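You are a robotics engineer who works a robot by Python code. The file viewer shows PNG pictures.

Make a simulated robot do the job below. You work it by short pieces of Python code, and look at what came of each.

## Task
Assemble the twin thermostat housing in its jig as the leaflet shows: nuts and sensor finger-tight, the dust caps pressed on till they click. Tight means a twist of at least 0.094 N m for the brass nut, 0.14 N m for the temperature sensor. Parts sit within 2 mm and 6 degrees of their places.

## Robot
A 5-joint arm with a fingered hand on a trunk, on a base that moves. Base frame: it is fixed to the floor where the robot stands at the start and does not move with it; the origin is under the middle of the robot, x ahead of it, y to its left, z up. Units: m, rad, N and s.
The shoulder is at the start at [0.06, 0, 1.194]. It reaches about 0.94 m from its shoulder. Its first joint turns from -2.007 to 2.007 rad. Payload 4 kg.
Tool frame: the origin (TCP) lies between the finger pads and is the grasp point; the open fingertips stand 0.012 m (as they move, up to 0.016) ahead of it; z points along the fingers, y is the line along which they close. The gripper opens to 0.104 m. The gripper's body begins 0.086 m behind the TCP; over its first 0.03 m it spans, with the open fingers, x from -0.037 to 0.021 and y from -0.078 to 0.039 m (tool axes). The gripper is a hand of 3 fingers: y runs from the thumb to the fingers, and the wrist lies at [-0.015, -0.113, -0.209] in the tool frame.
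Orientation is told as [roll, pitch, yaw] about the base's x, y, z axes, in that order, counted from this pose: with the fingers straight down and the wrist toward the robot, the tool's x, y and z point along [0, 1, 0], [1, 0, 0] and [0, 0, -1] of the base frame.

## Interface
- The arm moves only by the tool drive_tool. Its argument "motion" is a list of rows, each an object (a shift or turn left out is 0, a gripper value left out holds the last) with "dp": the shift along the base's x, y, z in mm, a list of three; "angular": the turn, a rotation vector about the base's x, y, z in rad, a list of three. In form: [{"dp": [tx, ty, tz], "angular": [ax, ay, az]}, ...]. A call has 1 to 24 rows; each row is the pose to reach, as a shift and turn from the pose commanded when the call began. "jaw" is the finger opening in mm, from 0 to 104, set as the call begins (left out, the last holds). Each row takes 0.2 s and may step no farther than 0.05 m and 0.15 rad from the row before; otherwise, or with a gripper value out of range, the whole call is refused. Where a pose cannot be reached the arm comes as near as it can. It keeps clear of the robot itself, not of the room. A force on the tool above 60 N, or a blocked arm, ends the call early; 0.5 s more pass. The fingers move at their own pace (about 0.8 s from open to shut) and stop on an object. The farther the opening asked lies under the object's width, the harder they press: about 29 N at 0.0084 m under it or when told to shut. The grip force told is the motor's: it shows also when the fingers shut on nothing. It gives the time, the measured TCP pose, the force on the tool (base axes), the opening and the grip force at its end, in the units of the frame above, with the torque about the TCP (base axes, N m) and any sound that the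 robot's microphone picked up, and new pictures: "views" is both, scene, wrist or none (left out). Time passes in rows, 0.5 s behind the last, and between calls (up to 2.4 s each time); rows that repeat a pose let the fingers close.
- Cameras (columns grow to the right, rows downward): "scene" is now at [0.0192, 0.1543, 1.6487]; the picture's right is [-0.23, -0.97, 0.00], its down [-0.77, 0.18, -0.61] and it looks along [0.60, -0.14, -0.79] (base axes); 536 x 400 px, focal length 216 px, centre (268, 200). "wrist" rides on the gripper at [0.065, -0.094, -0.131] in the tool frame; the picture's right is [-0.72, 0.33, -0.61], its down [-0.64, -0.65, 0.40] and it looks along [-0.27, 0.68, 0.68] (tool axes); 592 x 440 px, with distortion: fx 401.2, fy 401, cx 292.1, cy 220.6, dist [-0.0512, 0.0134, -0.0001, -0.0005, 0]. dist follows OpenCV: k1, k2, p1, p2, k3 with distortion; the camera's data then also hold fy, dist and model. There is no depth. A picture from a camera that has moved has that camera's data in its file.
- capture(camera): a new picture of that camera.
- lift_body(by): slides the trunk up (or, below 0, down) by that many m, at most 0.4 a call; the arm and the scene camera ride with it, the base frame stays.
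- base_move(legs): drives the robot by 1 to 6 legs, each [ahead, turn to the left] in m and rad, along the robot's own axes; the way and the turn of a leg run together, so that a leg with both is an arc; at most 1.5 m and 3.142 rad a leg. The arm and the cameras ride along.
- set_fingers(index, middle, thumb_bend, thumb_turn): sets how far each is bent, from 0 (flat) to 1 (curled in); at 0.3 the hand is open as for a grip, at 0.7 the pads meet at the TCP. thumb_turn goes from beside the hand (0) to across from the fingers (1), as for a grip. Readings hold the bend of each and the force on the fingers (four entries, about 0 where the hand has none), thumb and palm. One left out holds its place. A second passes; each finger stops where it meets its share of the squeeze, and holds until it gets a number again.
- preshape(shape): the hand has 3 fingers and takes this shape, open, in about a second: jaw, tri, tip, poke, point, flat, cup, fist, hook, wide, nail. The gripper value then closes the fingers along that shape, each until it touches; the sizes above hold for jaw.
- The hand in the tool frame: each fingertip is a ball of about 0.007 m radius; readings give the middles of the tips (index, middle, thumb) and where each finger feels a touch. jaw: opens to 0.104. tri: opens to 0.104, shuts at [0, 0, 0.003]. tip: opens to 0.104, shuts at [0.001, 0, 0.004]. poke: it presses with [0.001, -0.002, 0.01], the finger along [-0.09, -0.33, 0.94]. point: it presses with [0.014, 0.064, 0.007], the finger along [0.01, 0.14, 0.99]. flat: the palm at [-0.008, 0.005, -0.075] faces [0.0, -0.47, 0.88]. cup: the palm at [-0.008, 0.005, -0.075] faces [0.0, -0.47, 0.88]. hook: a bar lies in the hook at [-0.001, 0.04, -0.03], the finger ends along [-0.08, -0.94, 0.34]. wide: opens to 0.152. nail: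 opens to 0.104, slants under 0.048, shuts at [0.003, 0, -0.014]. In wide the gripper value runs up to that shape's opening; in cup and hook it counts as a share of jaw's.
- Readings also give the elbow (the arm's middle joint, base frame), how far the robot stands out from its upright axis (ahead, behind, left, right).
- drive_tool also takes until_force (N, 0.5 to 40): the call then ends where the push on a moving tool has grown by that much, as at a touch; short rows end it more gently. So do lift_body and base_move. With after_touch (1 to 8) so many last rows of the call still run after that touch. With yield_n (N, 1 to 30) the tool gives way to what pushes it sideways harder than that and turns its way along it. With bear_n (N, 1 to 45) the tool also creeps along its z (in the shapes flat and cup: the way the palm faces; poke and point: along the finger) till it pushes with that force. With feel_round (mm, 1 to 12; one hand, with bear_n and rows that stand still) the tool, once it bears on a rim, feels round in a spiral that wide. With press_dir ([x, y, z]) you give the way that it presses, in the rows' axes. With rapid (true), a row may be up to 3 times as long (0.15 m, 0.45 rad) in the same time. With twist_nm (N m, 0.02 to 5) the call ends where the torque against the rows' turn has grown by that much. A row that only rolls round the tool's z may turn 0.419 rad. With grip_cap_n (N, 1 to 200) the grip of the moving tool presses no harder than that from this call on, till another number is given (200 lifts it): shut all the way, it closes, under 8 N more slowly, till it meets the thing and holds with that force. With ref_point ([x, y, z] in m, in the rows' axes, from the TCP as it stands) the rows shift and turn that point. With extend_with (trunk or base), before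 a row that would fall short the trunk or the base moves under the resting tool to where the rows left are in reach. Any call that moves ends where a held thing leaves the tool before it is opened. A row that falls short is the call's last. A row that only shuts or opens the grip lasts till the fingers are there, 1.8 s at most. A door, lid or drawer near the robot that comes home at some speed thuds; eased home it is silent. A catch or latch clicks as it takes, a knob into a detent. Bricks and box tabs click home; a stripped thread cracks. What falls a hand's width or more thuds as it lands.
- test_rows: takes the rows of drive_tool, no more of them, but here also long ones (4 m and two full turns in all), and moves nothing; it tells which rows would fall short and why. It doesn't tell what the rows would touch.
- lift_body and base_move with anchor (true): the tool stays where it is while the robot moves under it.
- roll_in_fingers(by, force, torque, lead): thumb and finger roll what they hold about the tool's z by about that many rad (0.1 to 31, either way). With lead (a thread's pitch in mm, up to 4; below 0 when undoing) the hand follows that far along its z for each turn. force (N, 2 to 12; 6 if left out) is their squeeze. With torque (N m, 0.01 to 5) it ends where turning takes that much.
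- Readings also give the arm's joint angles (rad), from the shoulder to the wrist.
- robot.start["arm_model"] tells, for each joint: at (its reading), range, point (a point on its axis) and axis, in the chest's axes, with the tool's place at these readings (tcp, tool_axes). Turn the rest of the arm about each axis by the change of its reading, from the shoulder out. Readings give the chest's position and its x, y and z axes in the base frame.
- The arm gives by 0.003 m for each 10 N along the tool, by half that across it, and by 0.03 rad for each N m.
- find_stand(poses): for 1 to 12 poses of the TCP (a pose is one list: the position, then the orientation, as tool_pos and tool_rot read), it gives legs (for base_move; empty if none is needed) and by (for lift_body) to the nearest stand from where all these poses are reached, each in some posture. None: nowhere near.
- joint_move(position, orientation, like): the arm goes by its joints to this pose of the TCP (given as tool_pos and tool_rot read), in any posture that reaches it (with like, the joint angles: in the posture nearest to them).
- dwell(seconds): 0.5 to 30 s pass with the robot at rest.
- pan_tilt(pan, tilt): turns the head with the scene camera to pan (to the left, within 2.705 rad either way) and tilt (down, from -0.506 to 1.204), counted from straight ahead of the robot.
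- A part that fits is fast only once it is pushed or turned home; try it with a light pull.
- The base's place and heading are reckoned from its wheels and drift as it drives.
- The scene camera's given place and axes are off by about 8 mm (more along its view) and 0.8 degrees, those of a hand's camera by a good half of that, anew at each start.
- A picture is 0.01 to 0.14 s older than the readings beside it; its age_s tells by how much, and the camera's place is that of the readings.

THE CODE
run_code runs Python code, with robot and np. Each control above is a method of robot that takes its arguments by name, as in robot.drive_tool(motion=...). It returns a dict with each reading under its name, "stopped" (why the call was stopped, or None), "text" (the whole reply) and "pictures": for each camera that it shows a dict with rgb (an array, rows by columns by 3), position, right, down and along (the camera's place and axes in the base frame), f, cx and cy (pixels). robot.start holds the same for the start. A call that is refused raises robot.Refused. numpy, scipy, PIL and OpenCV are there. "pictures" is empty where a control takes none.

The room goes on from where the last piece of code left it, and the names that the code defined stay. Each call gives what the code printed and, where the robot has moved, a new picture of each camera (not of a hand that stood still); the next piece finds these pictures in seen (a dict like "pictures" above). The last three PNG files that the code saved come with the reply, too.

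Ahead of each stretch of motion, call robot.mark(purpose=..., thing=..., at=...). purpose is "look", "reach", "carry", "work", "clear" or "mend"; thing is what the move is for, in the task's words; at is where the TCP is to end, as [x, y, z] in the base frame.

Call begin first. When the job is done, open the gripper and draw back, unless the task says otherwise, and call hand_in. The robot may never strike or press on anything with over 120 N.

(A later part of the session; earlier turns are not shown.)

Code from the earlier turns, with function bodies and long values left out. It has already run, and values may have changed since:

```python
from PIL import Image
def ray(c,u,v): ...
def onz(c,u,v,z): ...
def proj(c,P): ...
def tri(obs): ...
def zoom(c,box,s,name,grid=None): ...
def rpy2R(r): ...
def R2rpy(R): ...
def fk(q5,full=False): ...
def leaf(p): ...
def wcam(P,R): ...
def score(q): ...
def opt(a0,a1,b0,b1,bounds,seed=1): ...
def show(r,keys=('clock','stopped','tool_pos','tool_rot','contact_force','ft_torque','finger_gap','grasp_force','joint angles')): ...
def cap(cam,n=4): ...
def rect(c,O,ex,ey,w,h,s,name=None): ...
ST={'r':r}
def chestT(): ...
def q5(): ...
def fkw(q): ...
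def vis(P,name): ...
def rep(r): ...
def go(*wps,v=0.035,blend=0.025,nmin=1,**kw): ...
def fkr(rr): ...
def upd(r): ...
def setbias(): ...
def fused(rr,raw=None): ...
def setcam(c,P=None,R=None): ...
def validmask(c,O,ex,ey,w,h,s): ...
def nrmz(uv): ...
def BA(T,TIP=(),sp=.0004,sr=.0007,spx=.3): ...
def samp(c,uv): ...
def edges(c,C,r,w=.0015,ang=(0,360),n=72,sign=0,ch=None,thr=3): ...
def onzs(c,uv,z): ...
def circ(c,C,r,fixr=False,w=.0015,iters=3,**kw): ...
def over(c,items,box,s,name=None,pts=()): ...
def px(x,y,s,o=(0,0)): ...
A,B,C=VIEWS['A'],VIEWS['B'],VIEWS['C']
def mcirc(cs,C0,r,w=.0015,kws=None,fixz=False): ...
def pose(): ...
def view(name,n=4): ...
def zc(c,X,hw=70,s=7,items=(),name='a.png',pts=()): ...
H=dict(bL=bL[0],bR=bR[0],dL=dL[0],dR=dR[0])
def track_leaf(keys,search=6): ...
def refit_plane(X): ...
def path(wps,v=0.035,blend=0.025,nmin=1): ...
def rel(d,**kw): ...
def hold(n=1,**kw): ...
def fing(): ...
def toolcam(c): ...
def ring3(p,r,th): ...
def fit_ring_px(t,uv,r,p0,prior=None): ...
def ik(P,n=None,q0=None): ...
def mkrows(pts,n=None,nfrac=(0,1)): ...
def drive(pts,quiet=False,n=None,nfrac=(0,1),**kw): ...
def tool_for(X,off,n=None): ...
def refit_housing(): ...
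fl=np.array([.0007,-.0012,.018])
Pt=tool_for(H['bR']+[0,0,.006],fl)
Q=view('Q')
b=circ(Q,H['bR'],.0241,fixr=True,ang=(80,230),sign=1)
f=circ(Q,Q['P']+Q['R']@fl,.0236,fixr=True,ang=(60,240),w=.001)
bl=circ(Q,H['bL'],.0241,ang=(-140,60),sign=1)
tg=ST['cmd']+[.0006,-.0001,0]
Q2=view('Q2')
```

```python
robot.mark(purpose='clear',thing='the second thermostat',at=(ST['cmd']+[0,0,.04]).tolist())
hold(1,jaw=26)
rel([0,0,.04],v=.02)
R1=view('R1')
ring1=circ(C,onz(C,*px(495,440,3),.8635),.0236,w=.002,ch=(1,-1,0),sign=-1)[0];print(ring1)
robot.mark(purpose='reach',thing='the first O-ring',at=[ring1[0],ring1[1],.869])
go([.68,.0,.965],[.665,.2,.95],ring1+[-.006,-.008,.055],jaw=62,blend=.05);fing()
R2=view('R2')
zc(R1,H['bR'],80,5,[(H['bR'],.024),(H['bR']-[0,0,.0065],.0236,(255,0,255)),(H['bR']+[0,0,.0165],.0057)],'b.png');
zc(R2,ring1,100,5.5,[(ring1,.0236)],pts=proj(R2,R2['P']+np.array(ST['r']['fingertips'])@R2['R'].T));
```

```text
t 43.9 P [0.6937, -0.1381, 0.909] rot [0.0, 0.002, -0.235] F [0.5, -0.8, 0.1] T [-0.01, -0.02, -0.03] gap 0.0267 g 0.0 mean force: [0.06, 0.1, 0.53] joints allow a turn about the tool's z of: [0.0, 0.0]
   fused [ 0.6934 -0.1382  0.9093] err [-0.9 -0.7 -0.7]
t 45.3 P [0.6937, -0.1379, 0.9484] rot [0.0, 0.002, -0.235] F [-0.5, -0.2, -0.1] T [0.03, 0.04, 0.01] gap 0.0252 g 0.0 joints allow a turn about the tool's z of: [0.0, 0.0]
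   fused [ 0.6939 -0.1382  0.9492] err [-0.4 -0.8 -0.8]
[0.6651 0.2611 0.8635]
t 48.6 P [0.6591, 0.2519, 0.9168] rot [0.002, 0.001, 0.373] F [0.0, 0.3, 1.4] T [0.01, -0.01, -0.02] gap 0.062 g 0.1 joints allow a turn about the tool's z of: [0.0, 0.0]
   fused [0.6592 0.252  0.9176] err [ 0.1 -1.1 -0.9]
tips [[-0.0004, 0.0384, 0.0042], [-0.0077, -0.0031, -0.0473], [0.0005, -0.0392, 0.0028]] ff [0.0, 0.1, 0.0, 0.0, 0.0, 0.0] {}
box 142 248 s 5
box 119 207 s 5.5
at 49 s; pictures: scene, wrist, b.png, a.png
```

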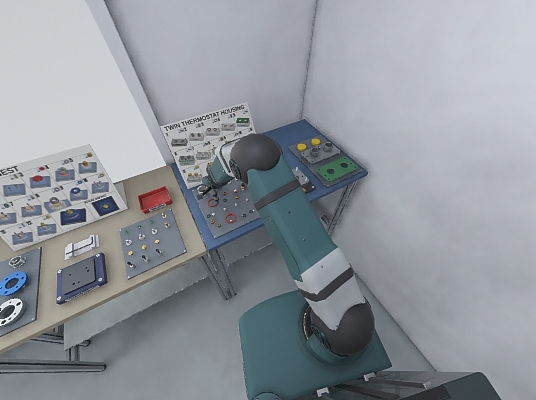

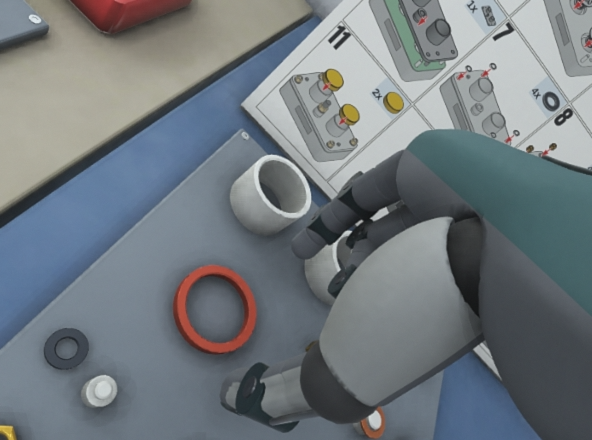

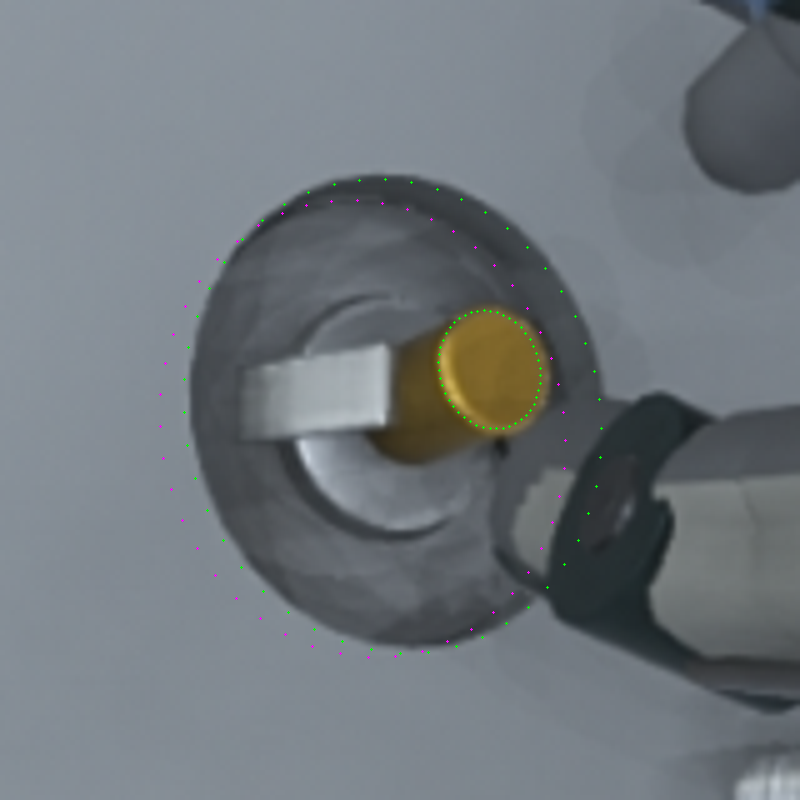

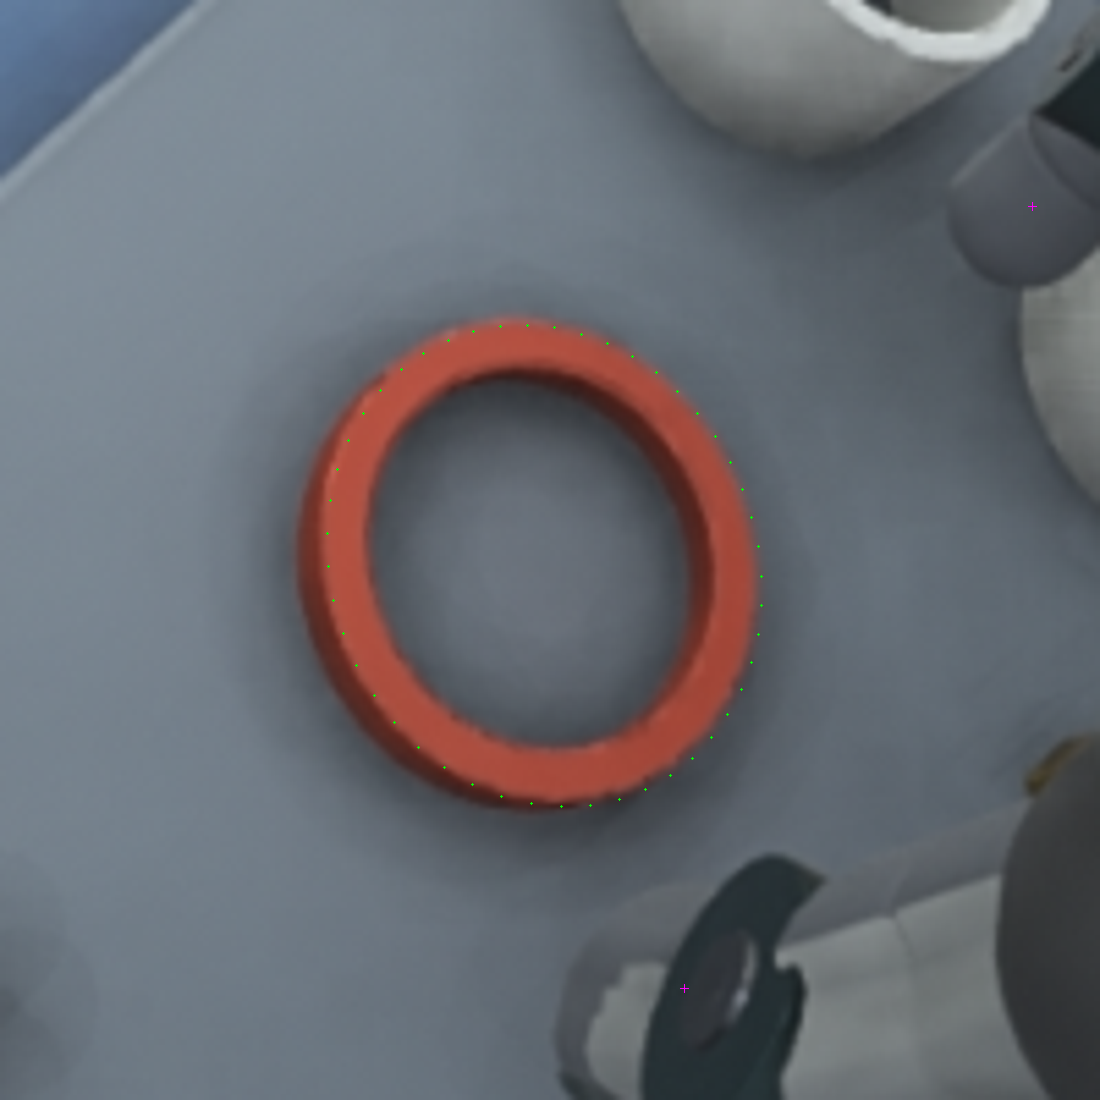

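```python
c=circ(R2,ring1,.0236,w=.0015,ch=(1,-1,0),sign=-1);print(c[:3],circ(R2,c[0],.0185,w=.001,ch=(1,-1,0),sign=1)[:3]);ring1=c[0]
Pg=tool_for(ring1,[.0005,-.0005,0]);Pg[2]=.8765
go(Pg+[0,0,.015],Pg,v=.02,blend=.01)
go(Pg+[0,0,-.013],v=.003,until_force=2)
R3=view('R3');fing()
c=circ(R3,ring1,.0236,w=.0015,ch=(1,-1,0),sign=-1,ang=(-60,150),fixr=True);print(c[:3],R3['R'].T@(c[0]-R3['P']))
zc(R3,ring1,100,5.5,[(ring1,.0236)],pts=proj(R3,R3['P']+np.array(ST['r']['fingertips'])@R3['R'].T));
```

```text
(array([0.6647, 0.2619, 0.8635]), np.float64(0.023599895683443953), 0.04564434017373907) (array([0.6645, 0.262 , 0.8635]), np.float64(0.018657806364872062), 0.037717414838774055)
t 49.8 P [0.6642, 0.2612, 0.8766] rot [0.002, 0.002, 0.382] F [0.4, -0.4, 0.9] T [-0.01, 0.01, -0.01] gap 0.062 g 0.0 joints allow a turn about the tool's z of: [0.0, 0.0]
   fused [0.6646 0.2617 0.8764] err [-0.8  0.1 -0.1]
t 51.1 P [0.6635, 0.2614, 0.8701] rot [0.004, 0.0, 0.382] F [0.6, -0.2, 1.1] T [0.0, -0.02, -0.04] gap 0.062 g 0.0 touch: [[0.0027, 0.0405, 0.0124], -, -] joints allow a turn about the tool's z of: [0.0, 0.0] stopped in row 4: the force on the tool changed by as much as was asked; the commanded pose now lies on the row's line, as far along as the tool got
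   fused [0.6641 0.2618 0.8704] err [0. 0. 0.]
tips [[-0.0004, 0.0384, 0.0042], [-0.0077, -0.0031, -0.0473], [0.0005, -0.0392, 0.0028]] ff [1.1, 0.0, 0.0, 0.0, 0.0, 0.0] {'touch': [[0.0027, 0.0405, 0.0124], None, None]}
(array([0.6652, 0.2611, 0.8635]), 0.0236, 0.04896933486632331) [-0.001   0.0009  0.0069]
box 175 204 s 5.5
at 51 s; pictures: scene, wrist, a.png
```

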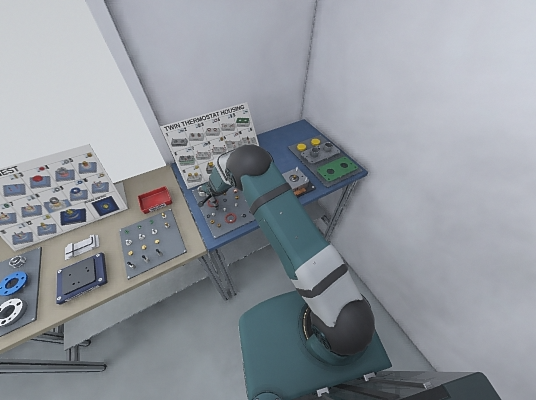

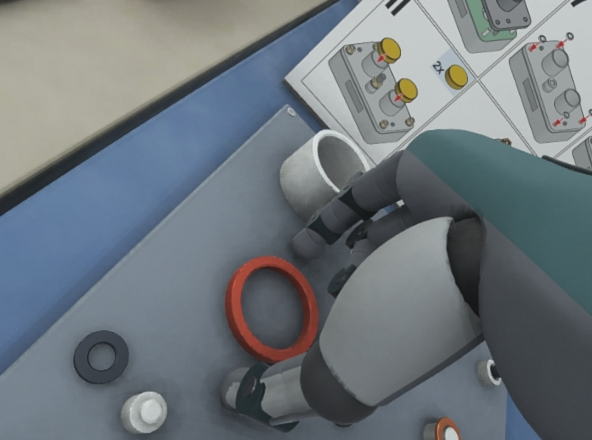

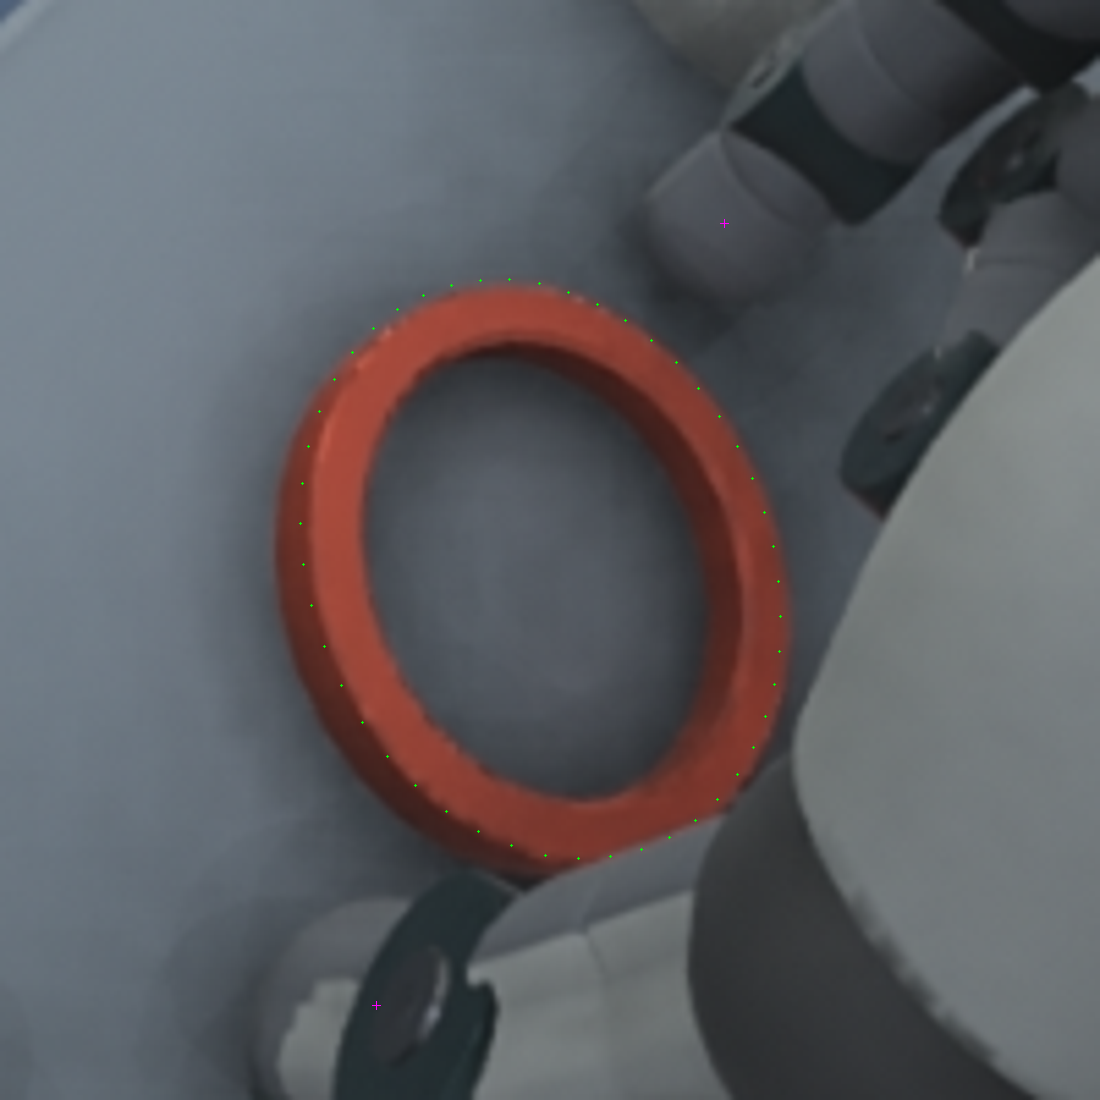

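```python
hold(2,jaw=0,grip_cap_n=6,bear_n=3);fing()
R4=view('R4')
robot.mark(purpose='carry',thing='the first O-ring',at=[.6927,-.1364,.912])
rel([0,0,.025],v=.008);fing()
R5=view('R5')
a=zc(R4,R4['P']+[0,0,-.006],80,4.5,[(ring1,.0236)],None);b=zc(R5,R5['P']+[0,0,-.006],80,4.5,[(R5['P']+R5['R']@[0,0,.006],.0236)],None)
Image.fromarray(np.hstack([a,b])).save('a.png')
```

```text
t 53.1 P [0.6639, 0.2614, 0.8705] rot [0.002, 0.0, 0.382] F [-0.1, -0.7, 3.5] T [-0.03, -0.03, -0.02] gap 0.041 g 4.7 mean force: [0.66, 0.1, 3.04] touch: [[-0.0001, 0.0224, 0.0067], -, [0.0007, -0.0253, 0.0059]] joints allow a turn about the tool's z of: [0.0, 0.0]
   fused [0.6646 0.2619 0.871 ] err [0. 0. 0.]
tips [[0.0002, 0.0258, 0.0046], [-0.0079, -0.0031, -0.0546], [0.0001, -0.03, 0.0023]] ff [5.2, 0.0, 0.1, 0.0, 4.5, 0.0] {'touch': [[-0.0001, 0.0224, 0.0067], None, [0.0007, -0.0253, 0.0059]]}
t 54.3 P [0.6653, 0.2631, 0.8815] rot [0.002, 0.002, 0.382] F [0.4, -0.8, 0.0] T [0.01, 0.02, 0.01] gap 0.0201 g 0.0 joints allow a turn about the tool's z of: [0.0, 0.0] stopped in row 4: the held thing left the tool; the commanded pose is now the measured one
   fused [0.665  0.2626 0.8809] err [0. 0. 0.]
tips [[0.0005, 0.0167, 0.0038], [-0.0098, -0.0043, -0.0466], [0.0008, -0.0188, 0.0026]] ff [0.0, 0.1, 0.0, 0.1, 0.0, 0.0] {}
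box 196 225 s 4.5
box 196 225 s 4.5
at 55 s; pictures: scene, wrist, a.png
```

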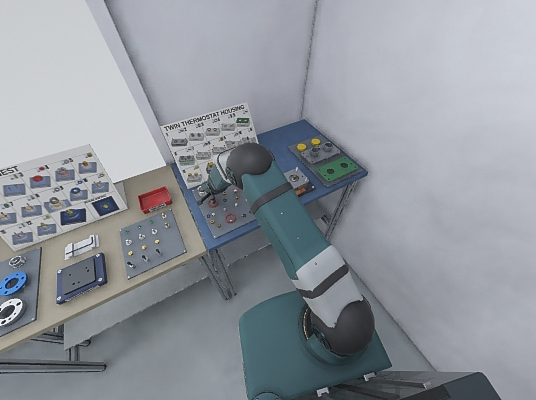

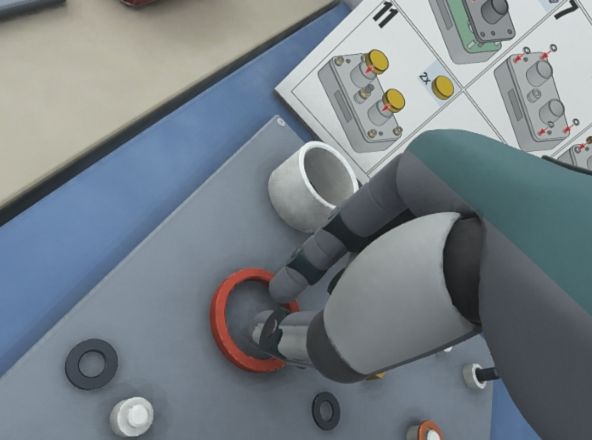

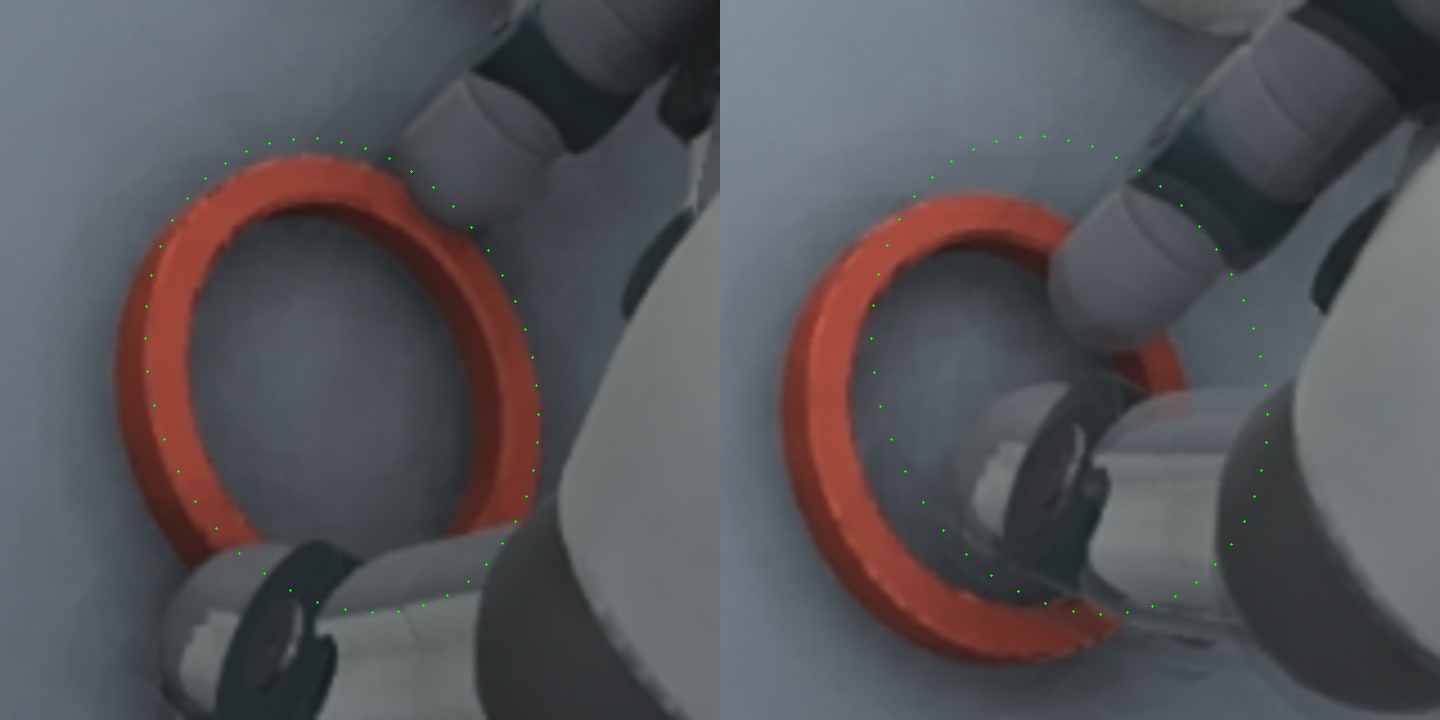

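```python
R5=view('R5',2)
c=circ(R5,ring1+[-.002,0,0],.0236,w=.003,ch=(1,-1,0),sign=-1,ang=(0,150),fixr=True);print(c[:3]);ring1=c[0]
robot.mark(purpose='mend',thing='the first O-ring',at=[ring1[0],ring1[1],.869])
nlev=np.array([0,-.035,1.])
Pg=tool_for(ring1,[.0002,-.0015,.006],nlev);Pg[2]=.879
drive([ST['cmd']*.5+Pg*.5,Pg,Pg],n=nlev,jaw=58)
go(Pg+[0,0,-.014],v=.003,until_force=5)
R3=view('R3');fing()
zc(R3,ring1,100,5.5,[(ring1,.0236)],pts=proj(R3,R3['P']+np.array(ST['r']['fingertips'])@R3['R'].T));
```

```text
(array([0.6636, 0.2605, 0.8635]), 0.0236, 0.07078813284214572)
t 55.9 P [0.6655, 0.2616, 0.8791] rot [0.003, -0.037, 0.381] F [0.6, -1.3, -0.1] T [-0.03, -0.01, -0.02] gap 0.0558 g 0.0 joints allow a turn about the tool's z of: [0.0, 0.0]
   fused [0.6653 0.2612 0.879 ] err [ 0.4  0.4 -0. ]
t 57.3 P [0.665, 0.2611, 0.871] rot [0.004, -0.036, 0.38] F [-1.0, 0.6, 0.8] T [0.04, 0.05, 0.01] gap 0.0564 g 0.0 touch: [-, -, [0.0041, -0.0409, 0.0121]] joints allow a turn about the tool's z of: [0.0, 0.0] stopped in row 4: the force on the tool changed by as much as was asked; the commanded pose now lies on the row's line, as far along as the tool got
   fused [0.6647 0.2608 0.8711] err [0. 0. 0.]
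tips [[-0.0002, 0.0357, 0.0042], [-0.0098, -0.0043, -0.0466], [0.0, -0.0375, 0.003]] ff [0.0, 0.1, 0.0, 0.0, 1.3, 0.1] {'touch': [None, None, [0.0041, -0.0409, 0.0121]]}
box 171 208 s 5.5
at 57 s; pictures: scene, wrist, a.png
```

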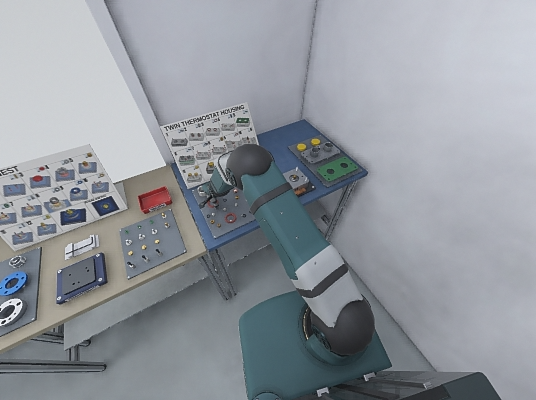

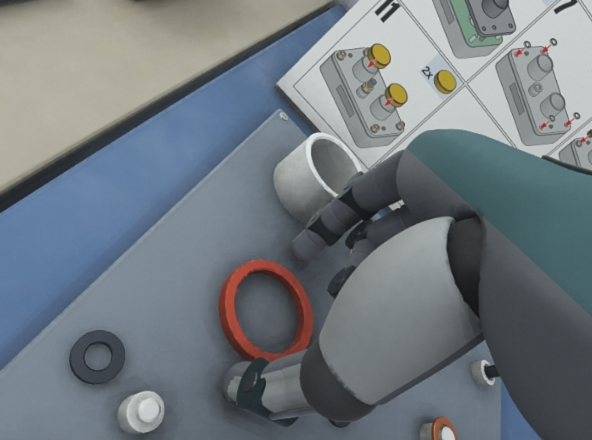

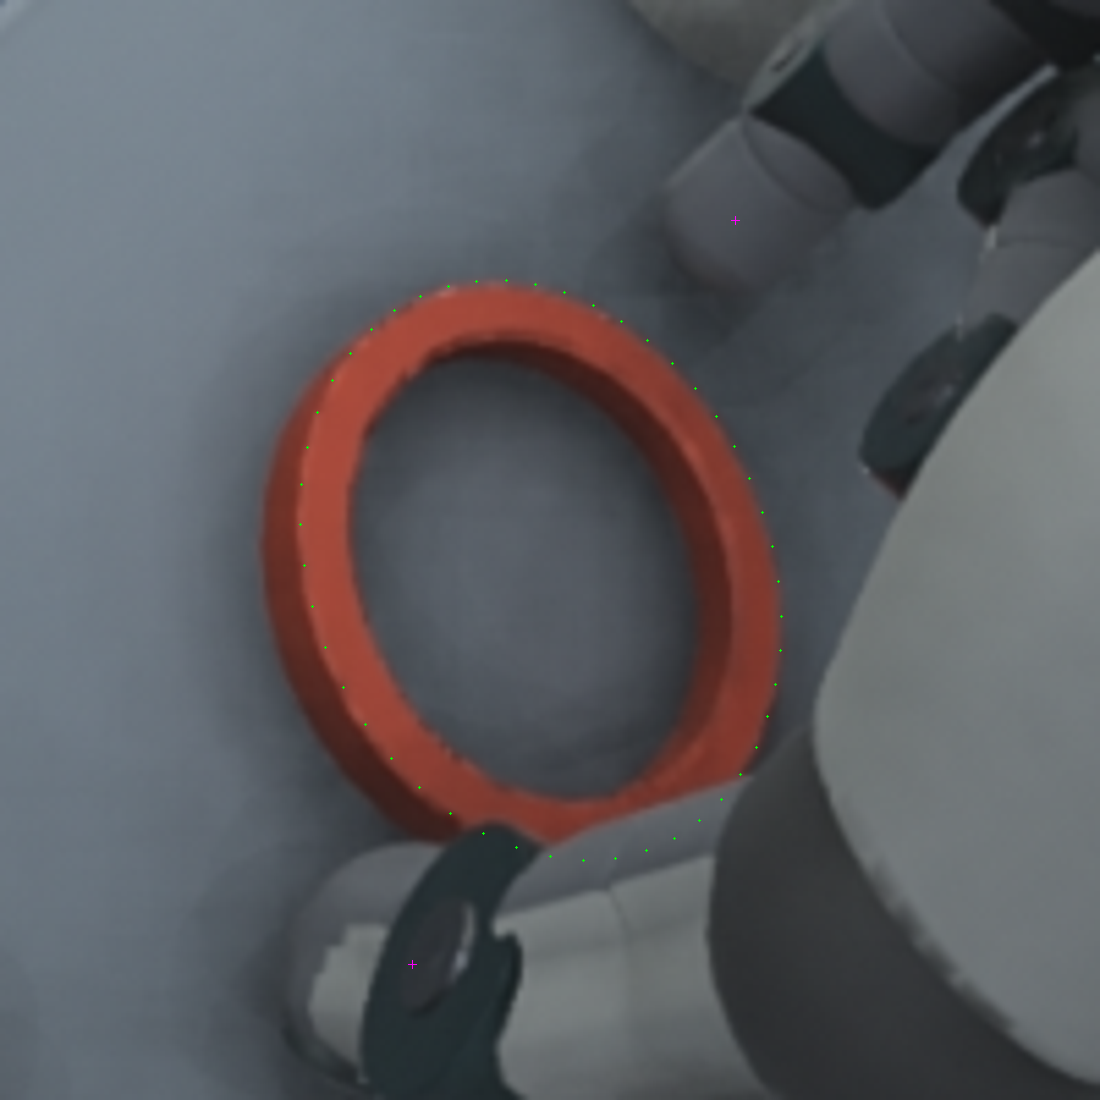

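```python
ZT=.858
go(np.r_[ring1[:2],.91],n=[0,0,1],v=.02)
r=upd(robot.preshape(shape='nail'));fing()
hold(2,jaw=48);fing()
R6=view('R6')
zc(R6,R6['P'],100,5.5,[(ring1,.0236)],pts=proj(R6,R6['P']+np.array(ST['r']['fingertips'])@R6['R'].T));
```

```text
t 58.5 P [0.6651, 0.2591, 0.9108] rot [0.0, 0.002, 0.385] F [0.9, 0.2, -0.3] T [-0.04, 0.0, -0.04] gap 0.0564 g 0.1 joints allow a turn about the tool's z of: [0.0, 0.0]
   fused [0.6646 0.2599 0.9105] err [ 1.  -0.7  0.5]
tips [[0.0002, 0.0564, 0.003], [-0.0098, -0.0043, -0.0466], [-0.0005, -0.0585, 0.0021]] ff [0.0, 0.0, 0.0, 0.0, 0.1, 0.0] {}
t 61.7 P [0.6651, 0.2591, 0.9108] rot [0.0, 0.002, 0.385] F [-0.5, 0.4, 0.1] T [-0.01, -0.01, 0.01] gap 0.0476 g 0.1 mean force: [0.01, -0.25, 0.05] joints allow a turn about the tool's z of: [0.0, 0.0]
   fused [0.6646 0.2599 0.9105] err [ 1.  -0.7  0.5]
tips [[0.0005, 0.0278, -0.0107], [-0.0085, -0.0037, -0.0514], [0.0005, -0.0278, -0.0134]] ff [0.0, 0.0, 0.0, 0.0, 0.1, 0.0] {}
box 184 201 s 5.5
at 62 s; pictures: scene, wrist, a.png
```

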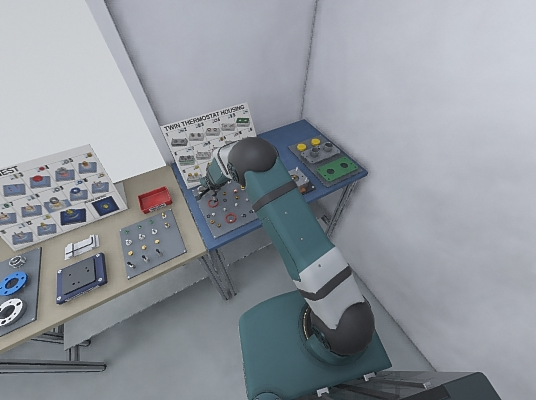

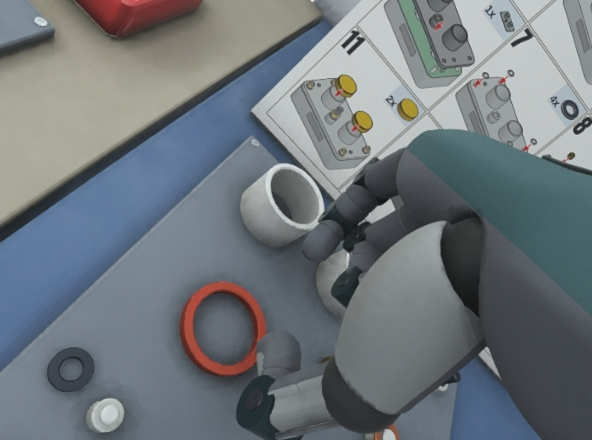

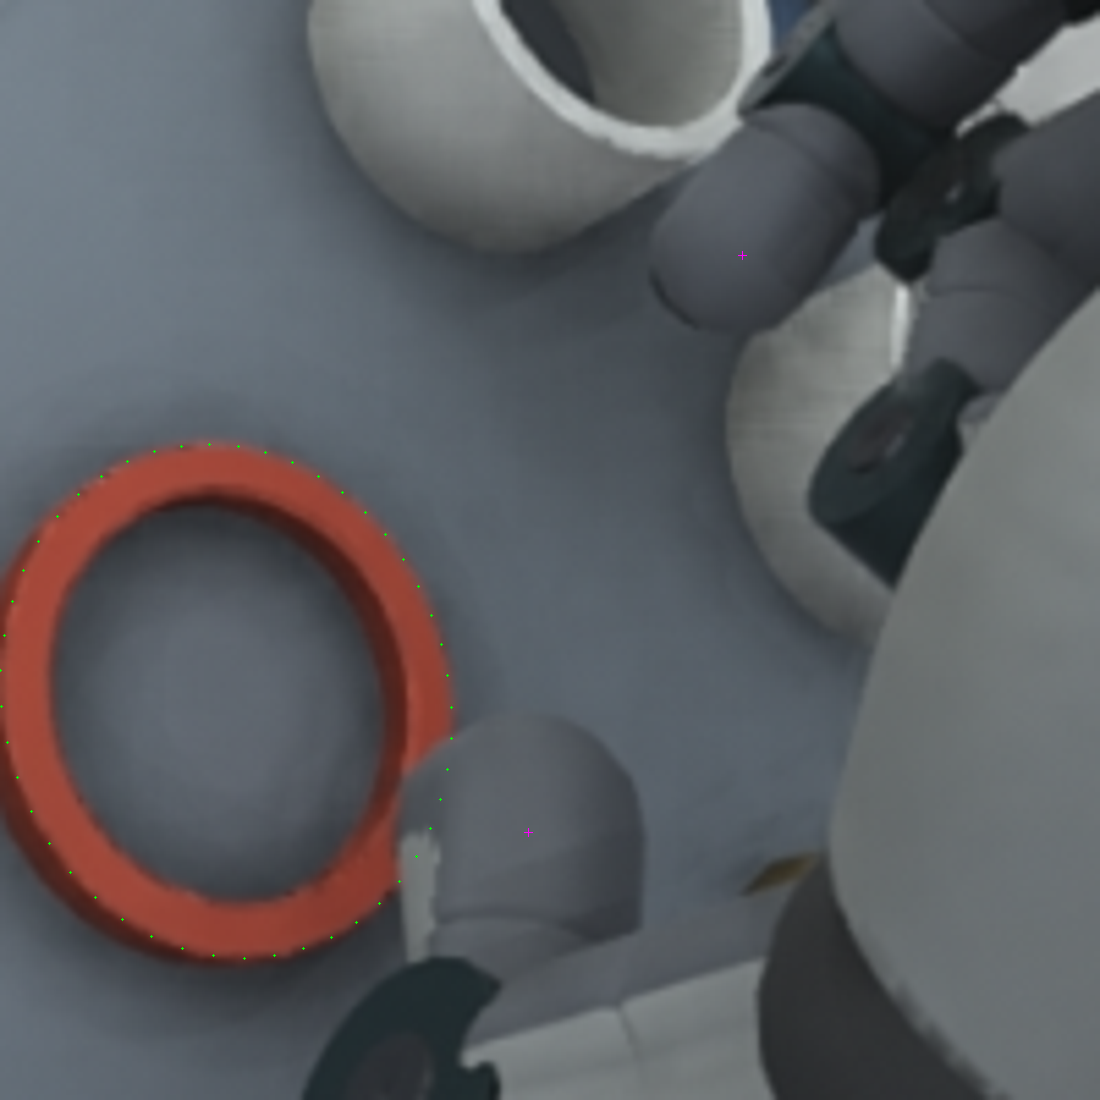

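```python
Pg=tool_for(ring1,[.0005,0,0]);Pg[2]=.878
go(Pg,v=.015,jaw=56);fing()
```

```text
t 63.0 P [0.6646, 0.2602, 0.8774] rot [0.0, 0.002, 0.385] F [0.8, 0.1, 0.2] T [0.0, 0.0, 0.01] gap 0.0553 g 0.0 joints allow a turn about the tool's z of: [0.0, 0.0]
   fused [0.665  0.2597 0.8782] err [ 1.2 -0.4  0.2]
tips [[-0.0003, 0.035, -0.0078], [-0.0088, -0.0031, -0.0473], [0.0006, -0.0365, -0.0092]] ff [0.0, 0.0, 0.1, 0.0, 0.2, 0.1] {}
at 63 s; pictures: scene, wrist
```

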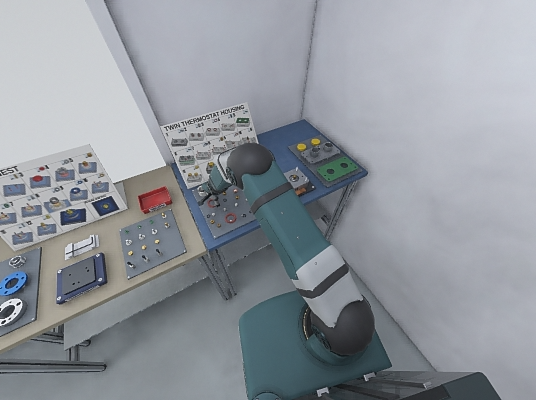

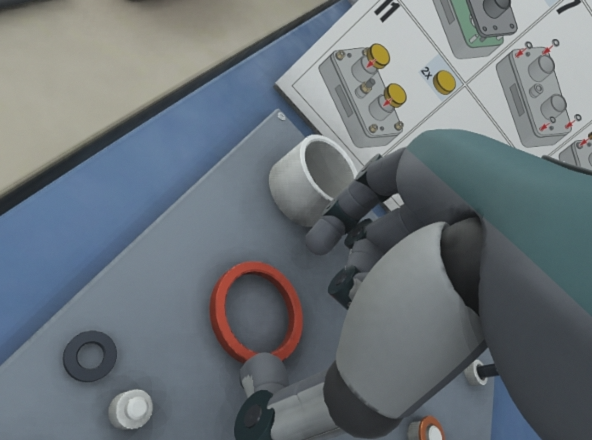

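```python
R7=view('R7',2);t=toolcam(R7)
def onx(t,u,v,x): o,d=ray(t,u,v);return o+d*(x-o[0])/d[0]
zoom(R7,(280,130,420,280),7,'a.png',10)
for nm,(u,v,x) in dict(tip=(320,240,0.0),dip=(335,212,.008),pip=(374,165,.012)).items(): print(nm,onx(t,u,v,x))
print(R7['R'].T@(np.array([.7368,.2999,.886])-R7['P']))
```

```text
tip [ 0.      0.0341 -0.0085]
dip [ 0.008   0.0349 -0.0267]
pip [ 0.012   0.0459 -0.0503]
[ 0.0107  0.0816 -0.0078]
at 63 s; pictures: a.png
```

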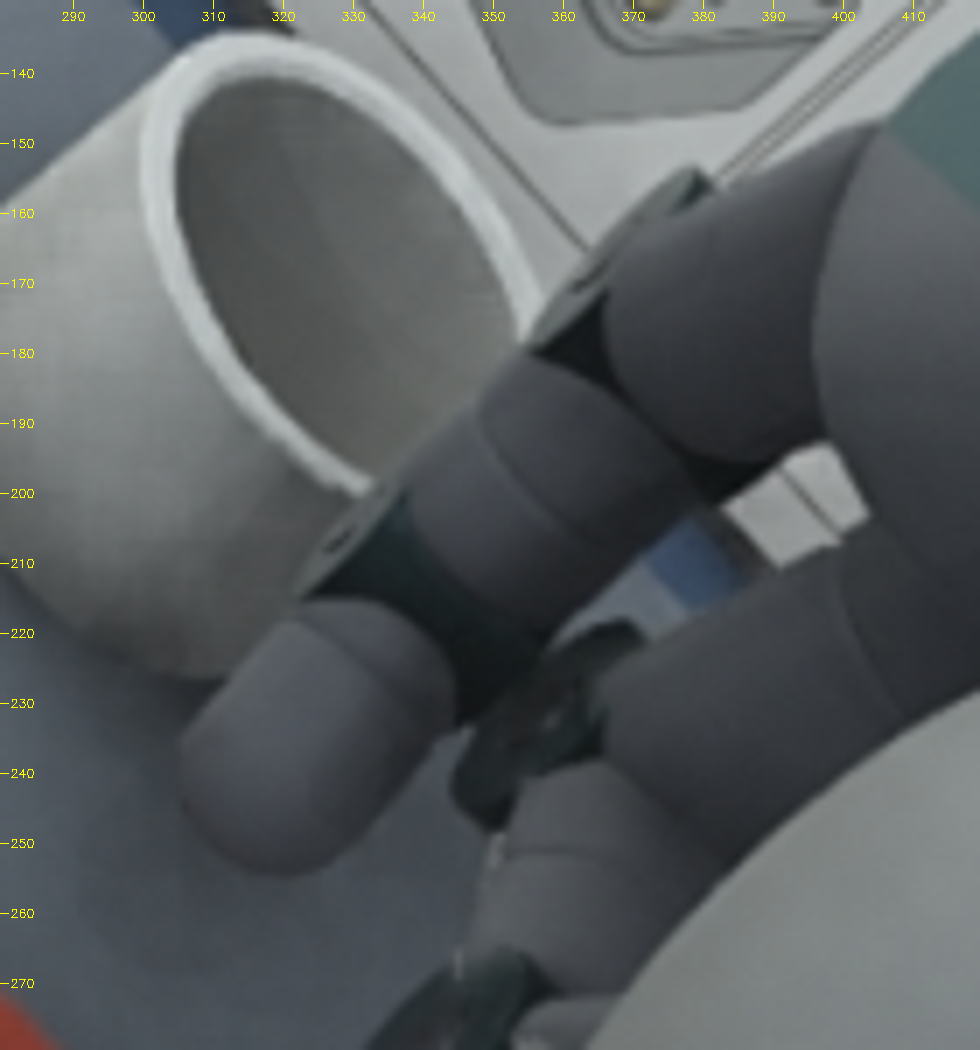

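```python
go(ST['cmd']+[-.001,0,-.026],v=.004,until_force=2.5);fing()
R7=view('R7',2)
zc(R7,R7['P'],110,5,[(ring1,.0236)],pts=proj(R7,R7['P']+np.array(ST['r']['fingertips'])@R7['R'].T));
```

```text
t 65.1 P [0.6631, 0.2606, 0.8586] rot [0.0, 0.002, 0.385] F [-0.7, 0.0, 1.6] T [-0.04, 0.02, -0.04] gap 0.0553 g 0.2 touch: [-, -, [-0.0035, -0.0336, 0.0003]] joints allow a turn about the tool's z of: [0.0, 0.0] stopped in row 8: the force on the tool changed by as much as was asked; the commanded pose now lies on the row's line, as far along as the tool got
   fused [0.6632 0.2602 0.8588] err [0. 0. 0.]
tips [[-0.0003, 0.035, -0.0078], [-0.0088, -0.0031, -0.0473], [0.0006, -0.0365, -0.0092]] ff [0.3, 0.0, 0.0, 0.0, 0.8, 0.0] {'touch': [None, None, [-0.0035, -0.0336, 0.0003]]}
box 174 191 s 5
at 65 s; pictures: scene, wrist, a.png
```

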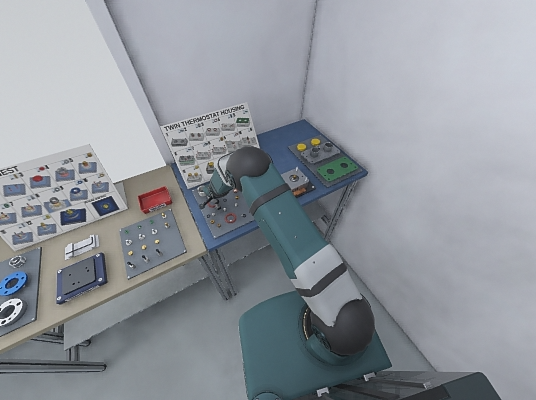

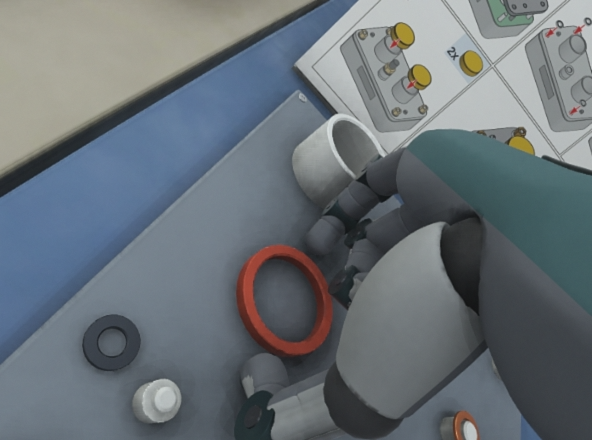

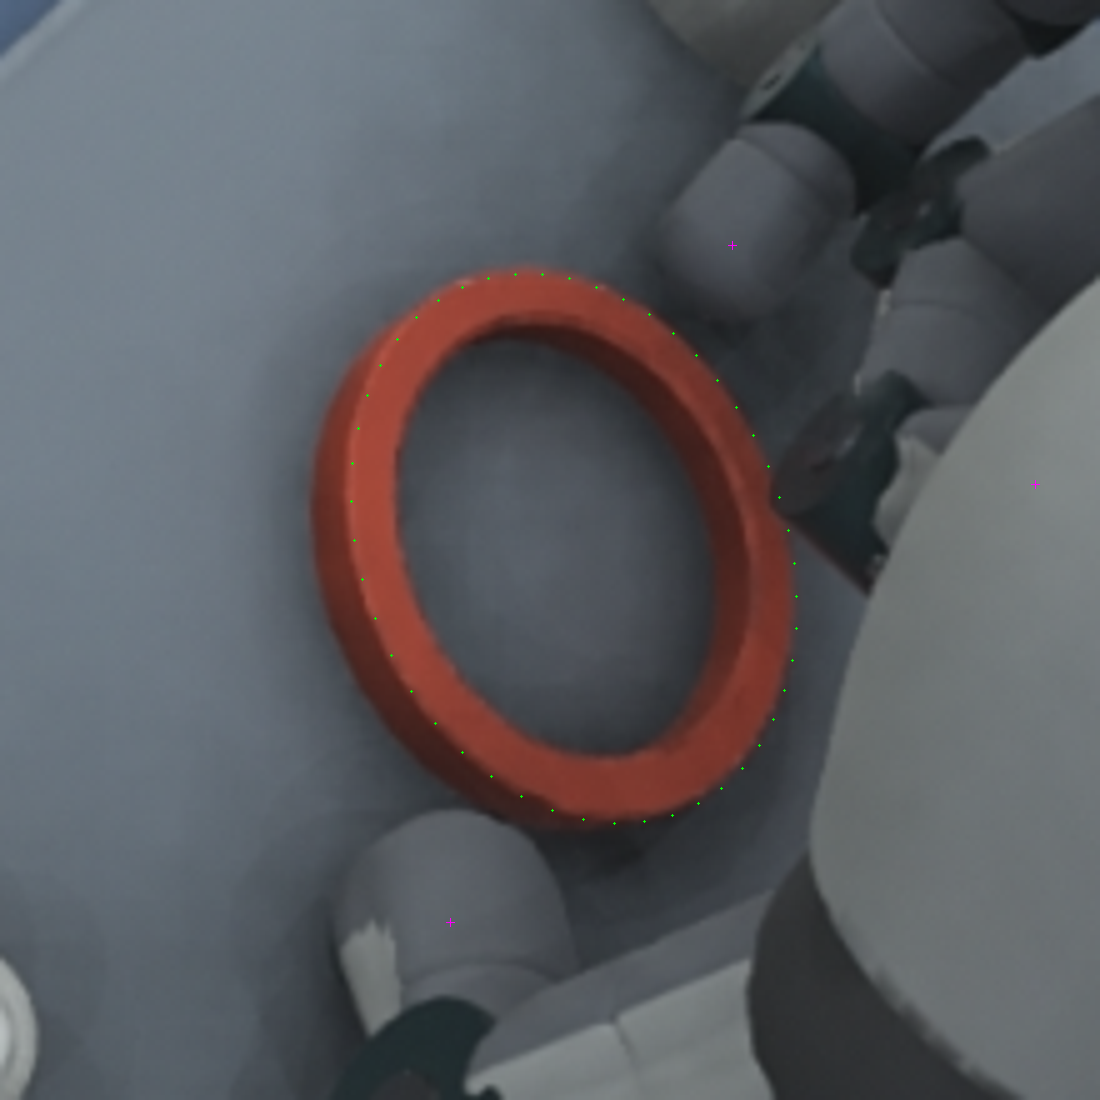

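```python
P0=ST['cmd'].copy()
drive([P0+[0,0,-.0012],P0+[0,0,-.0024],P0+[0,0,-.003]],jaw=50.5);fing()
hold(3,bear_n=4);fing()
hold(2,jaw=0,grip_cap_n=7,bear_n=4);fing()
R4=view('R4',2)
zc(R4,R4['P']+[0,0,.004],90,6,[(ring1,.0236)],pts=proj(R4,R4['P']+np.array(ST['r']['fingertips'])@R4['R'].T));
```

```text
t 66.2 P [0.6624, 0.2596, 0.8565] rot [0.0, 0.002, 0.385] F [0.3, -0.1, 1.3] T [0.04, 0.0, 0.0] gap 0.0533 g 5.9 touch: [[0.0009, 0.0248, -0.0057], -, [-0.0011, -0.0237, -0.005]] joints allow a turn about the tool's z of: [0.0, 0.0]
   fused [0.6625 0.2597 0.8563] err [-0.6 -0.4  0.5]
tips [[0.0002, 0.029, -0.0101], [-0.0088, -0.003, -0.0545], [0.0003, -0.0302, -0.0114]] ff [0.9, 0.0, 0.0, 0.0, 0.9, 0.0] {'touch': [[0.0009, 0.0248, -0.0057], None, [-0.0011, -0.0237, -0.005]]}
t 66.9 P [0.6623, 0.2602, 0.8547] rot [0.0, -0.003, 0.386] F [0.0, 0.1, 3.1] T [0.06, -0.03, -0.04] gap 0.0518 g 5.3 mean force: [-0.01, -0.26, 1.77] touch: [[0.0027, 0.0264, -0.0051], -, [-0.0003, -0.024, -0.0091]] joints allow a turn about the tool's z of: [0.0, 0.0]
   fused [0.6627 0.26   0.8547] err [0. 0. 0.]
tips [[0.0008, 0.0286, -0.0114], [-0.0093, -0.0026, -0.059], [-0.0003, -0.0309, -0.0115]] ff [4.1, 0.0, 0.0, 0.1, 1.3, 0.0] {'touch': [[0.0027, 0.0264, -0.0051], None, [-0.0003, -0.024, -0.0091]]}
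t 67.5 P [0.6624, 0.2602, 0.8547] rot [0.0, -0.003, 0.386] F [0.3, -0.6, 3.8] T [0.04, -0.07, 0.02] gap 0.0519 g 7.4 mean force: [0.46, -0.04, 3.66] touch: [[0.0025, 0.0248, -0.0058], -, [0.0001, -0.0234, -0.0077]] joints allow a turn about the tool's z of: [0.0, 0.0]
   fused [0.6628 0.26   0.8546] err [0. 0. 0.]
tips [[0.0008, 0.0286, -0.0114], [-0.0093, -0.0026, -0.059], [-0.0003, -0.0309, -0.0115]] ff [3.8, 0.0, 0.1, 0.1, 2.2, 0.0] {'touch': [[0.0025, 0.0248, -0.0058], None, [0.0001, -0.0234, -0.0077]]}
box 200 209 s 6
at 68 s; pictures: scene, wrist, a.png
```

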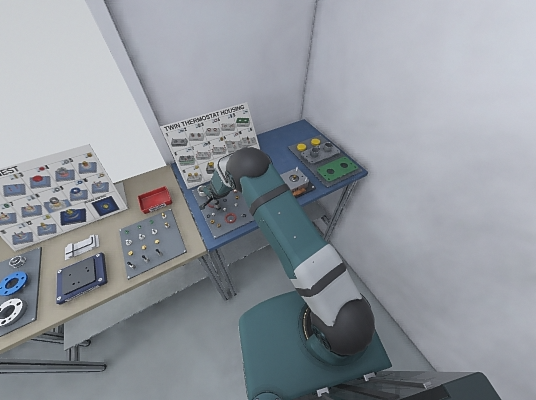

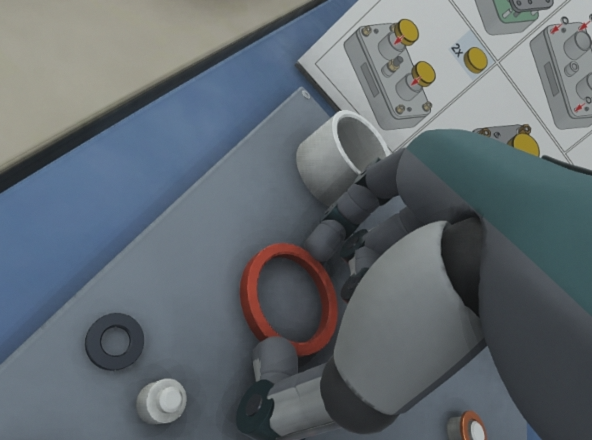

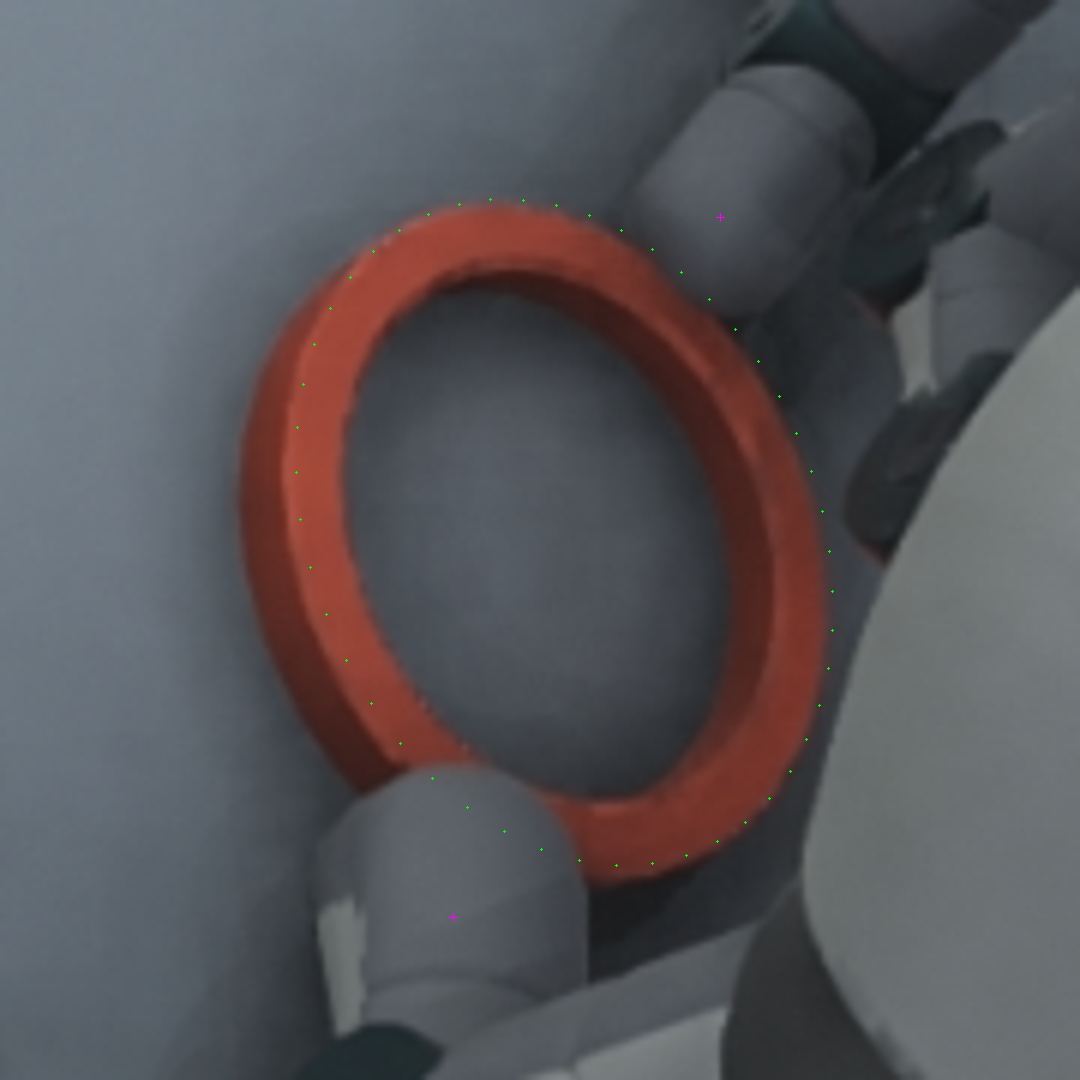

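```python
robot.mark(purpose='carry',thing='the first O-ring',at=[.6927,-.1364,.897])
P0=ST['cmd'].copy()
drive([P0+[0,0,z] for z in(.002,.006,.012,.02,.028,.034)]);fing()
R5=view('R5',2)
zc(R5,R5['P']+[0,0,.006],90,6,[(R5['P']+R5['R']@[0,-.001,-.0085],.0236)],pts=proj(R5,R5['P']+np.array(ST['r']['fingertips'])@R5['R'].T));
```

```text
t 69.1 P [0.6627, 0.2597, 0.8868] rot [-0.001, 0.002, 0.383] F [-0.6, 0.4, -0.7] T [-0.02, 0.02, -0.02] gap 0.0516 g 7.1 touch: [[0.0004, 0.0235, -0.0097], -, [0.0015, -0.0229, -0.0101]] joints allow a turn about the tool's z of: [0.0, 0.0]
   fused [0.6629 0.2598 0.8873] err [ 0.1 -0.2 -1.4]
tips [[0.0006, 0.0286, -0.0114], [-0.0093, -0.0026, -0.059], [0.0008, -0.0297, -0.0124]] ff [1.7, 0.0, 0.0, 0.0, 1.8, 0.0] {'touch': [[0.0004, 0.0235, -0.0097], None, [0.0015, -0.0229, -0.0101]]}
box 203 207 s 6
at 69 s; pictures: scene, wrist, a.png
```

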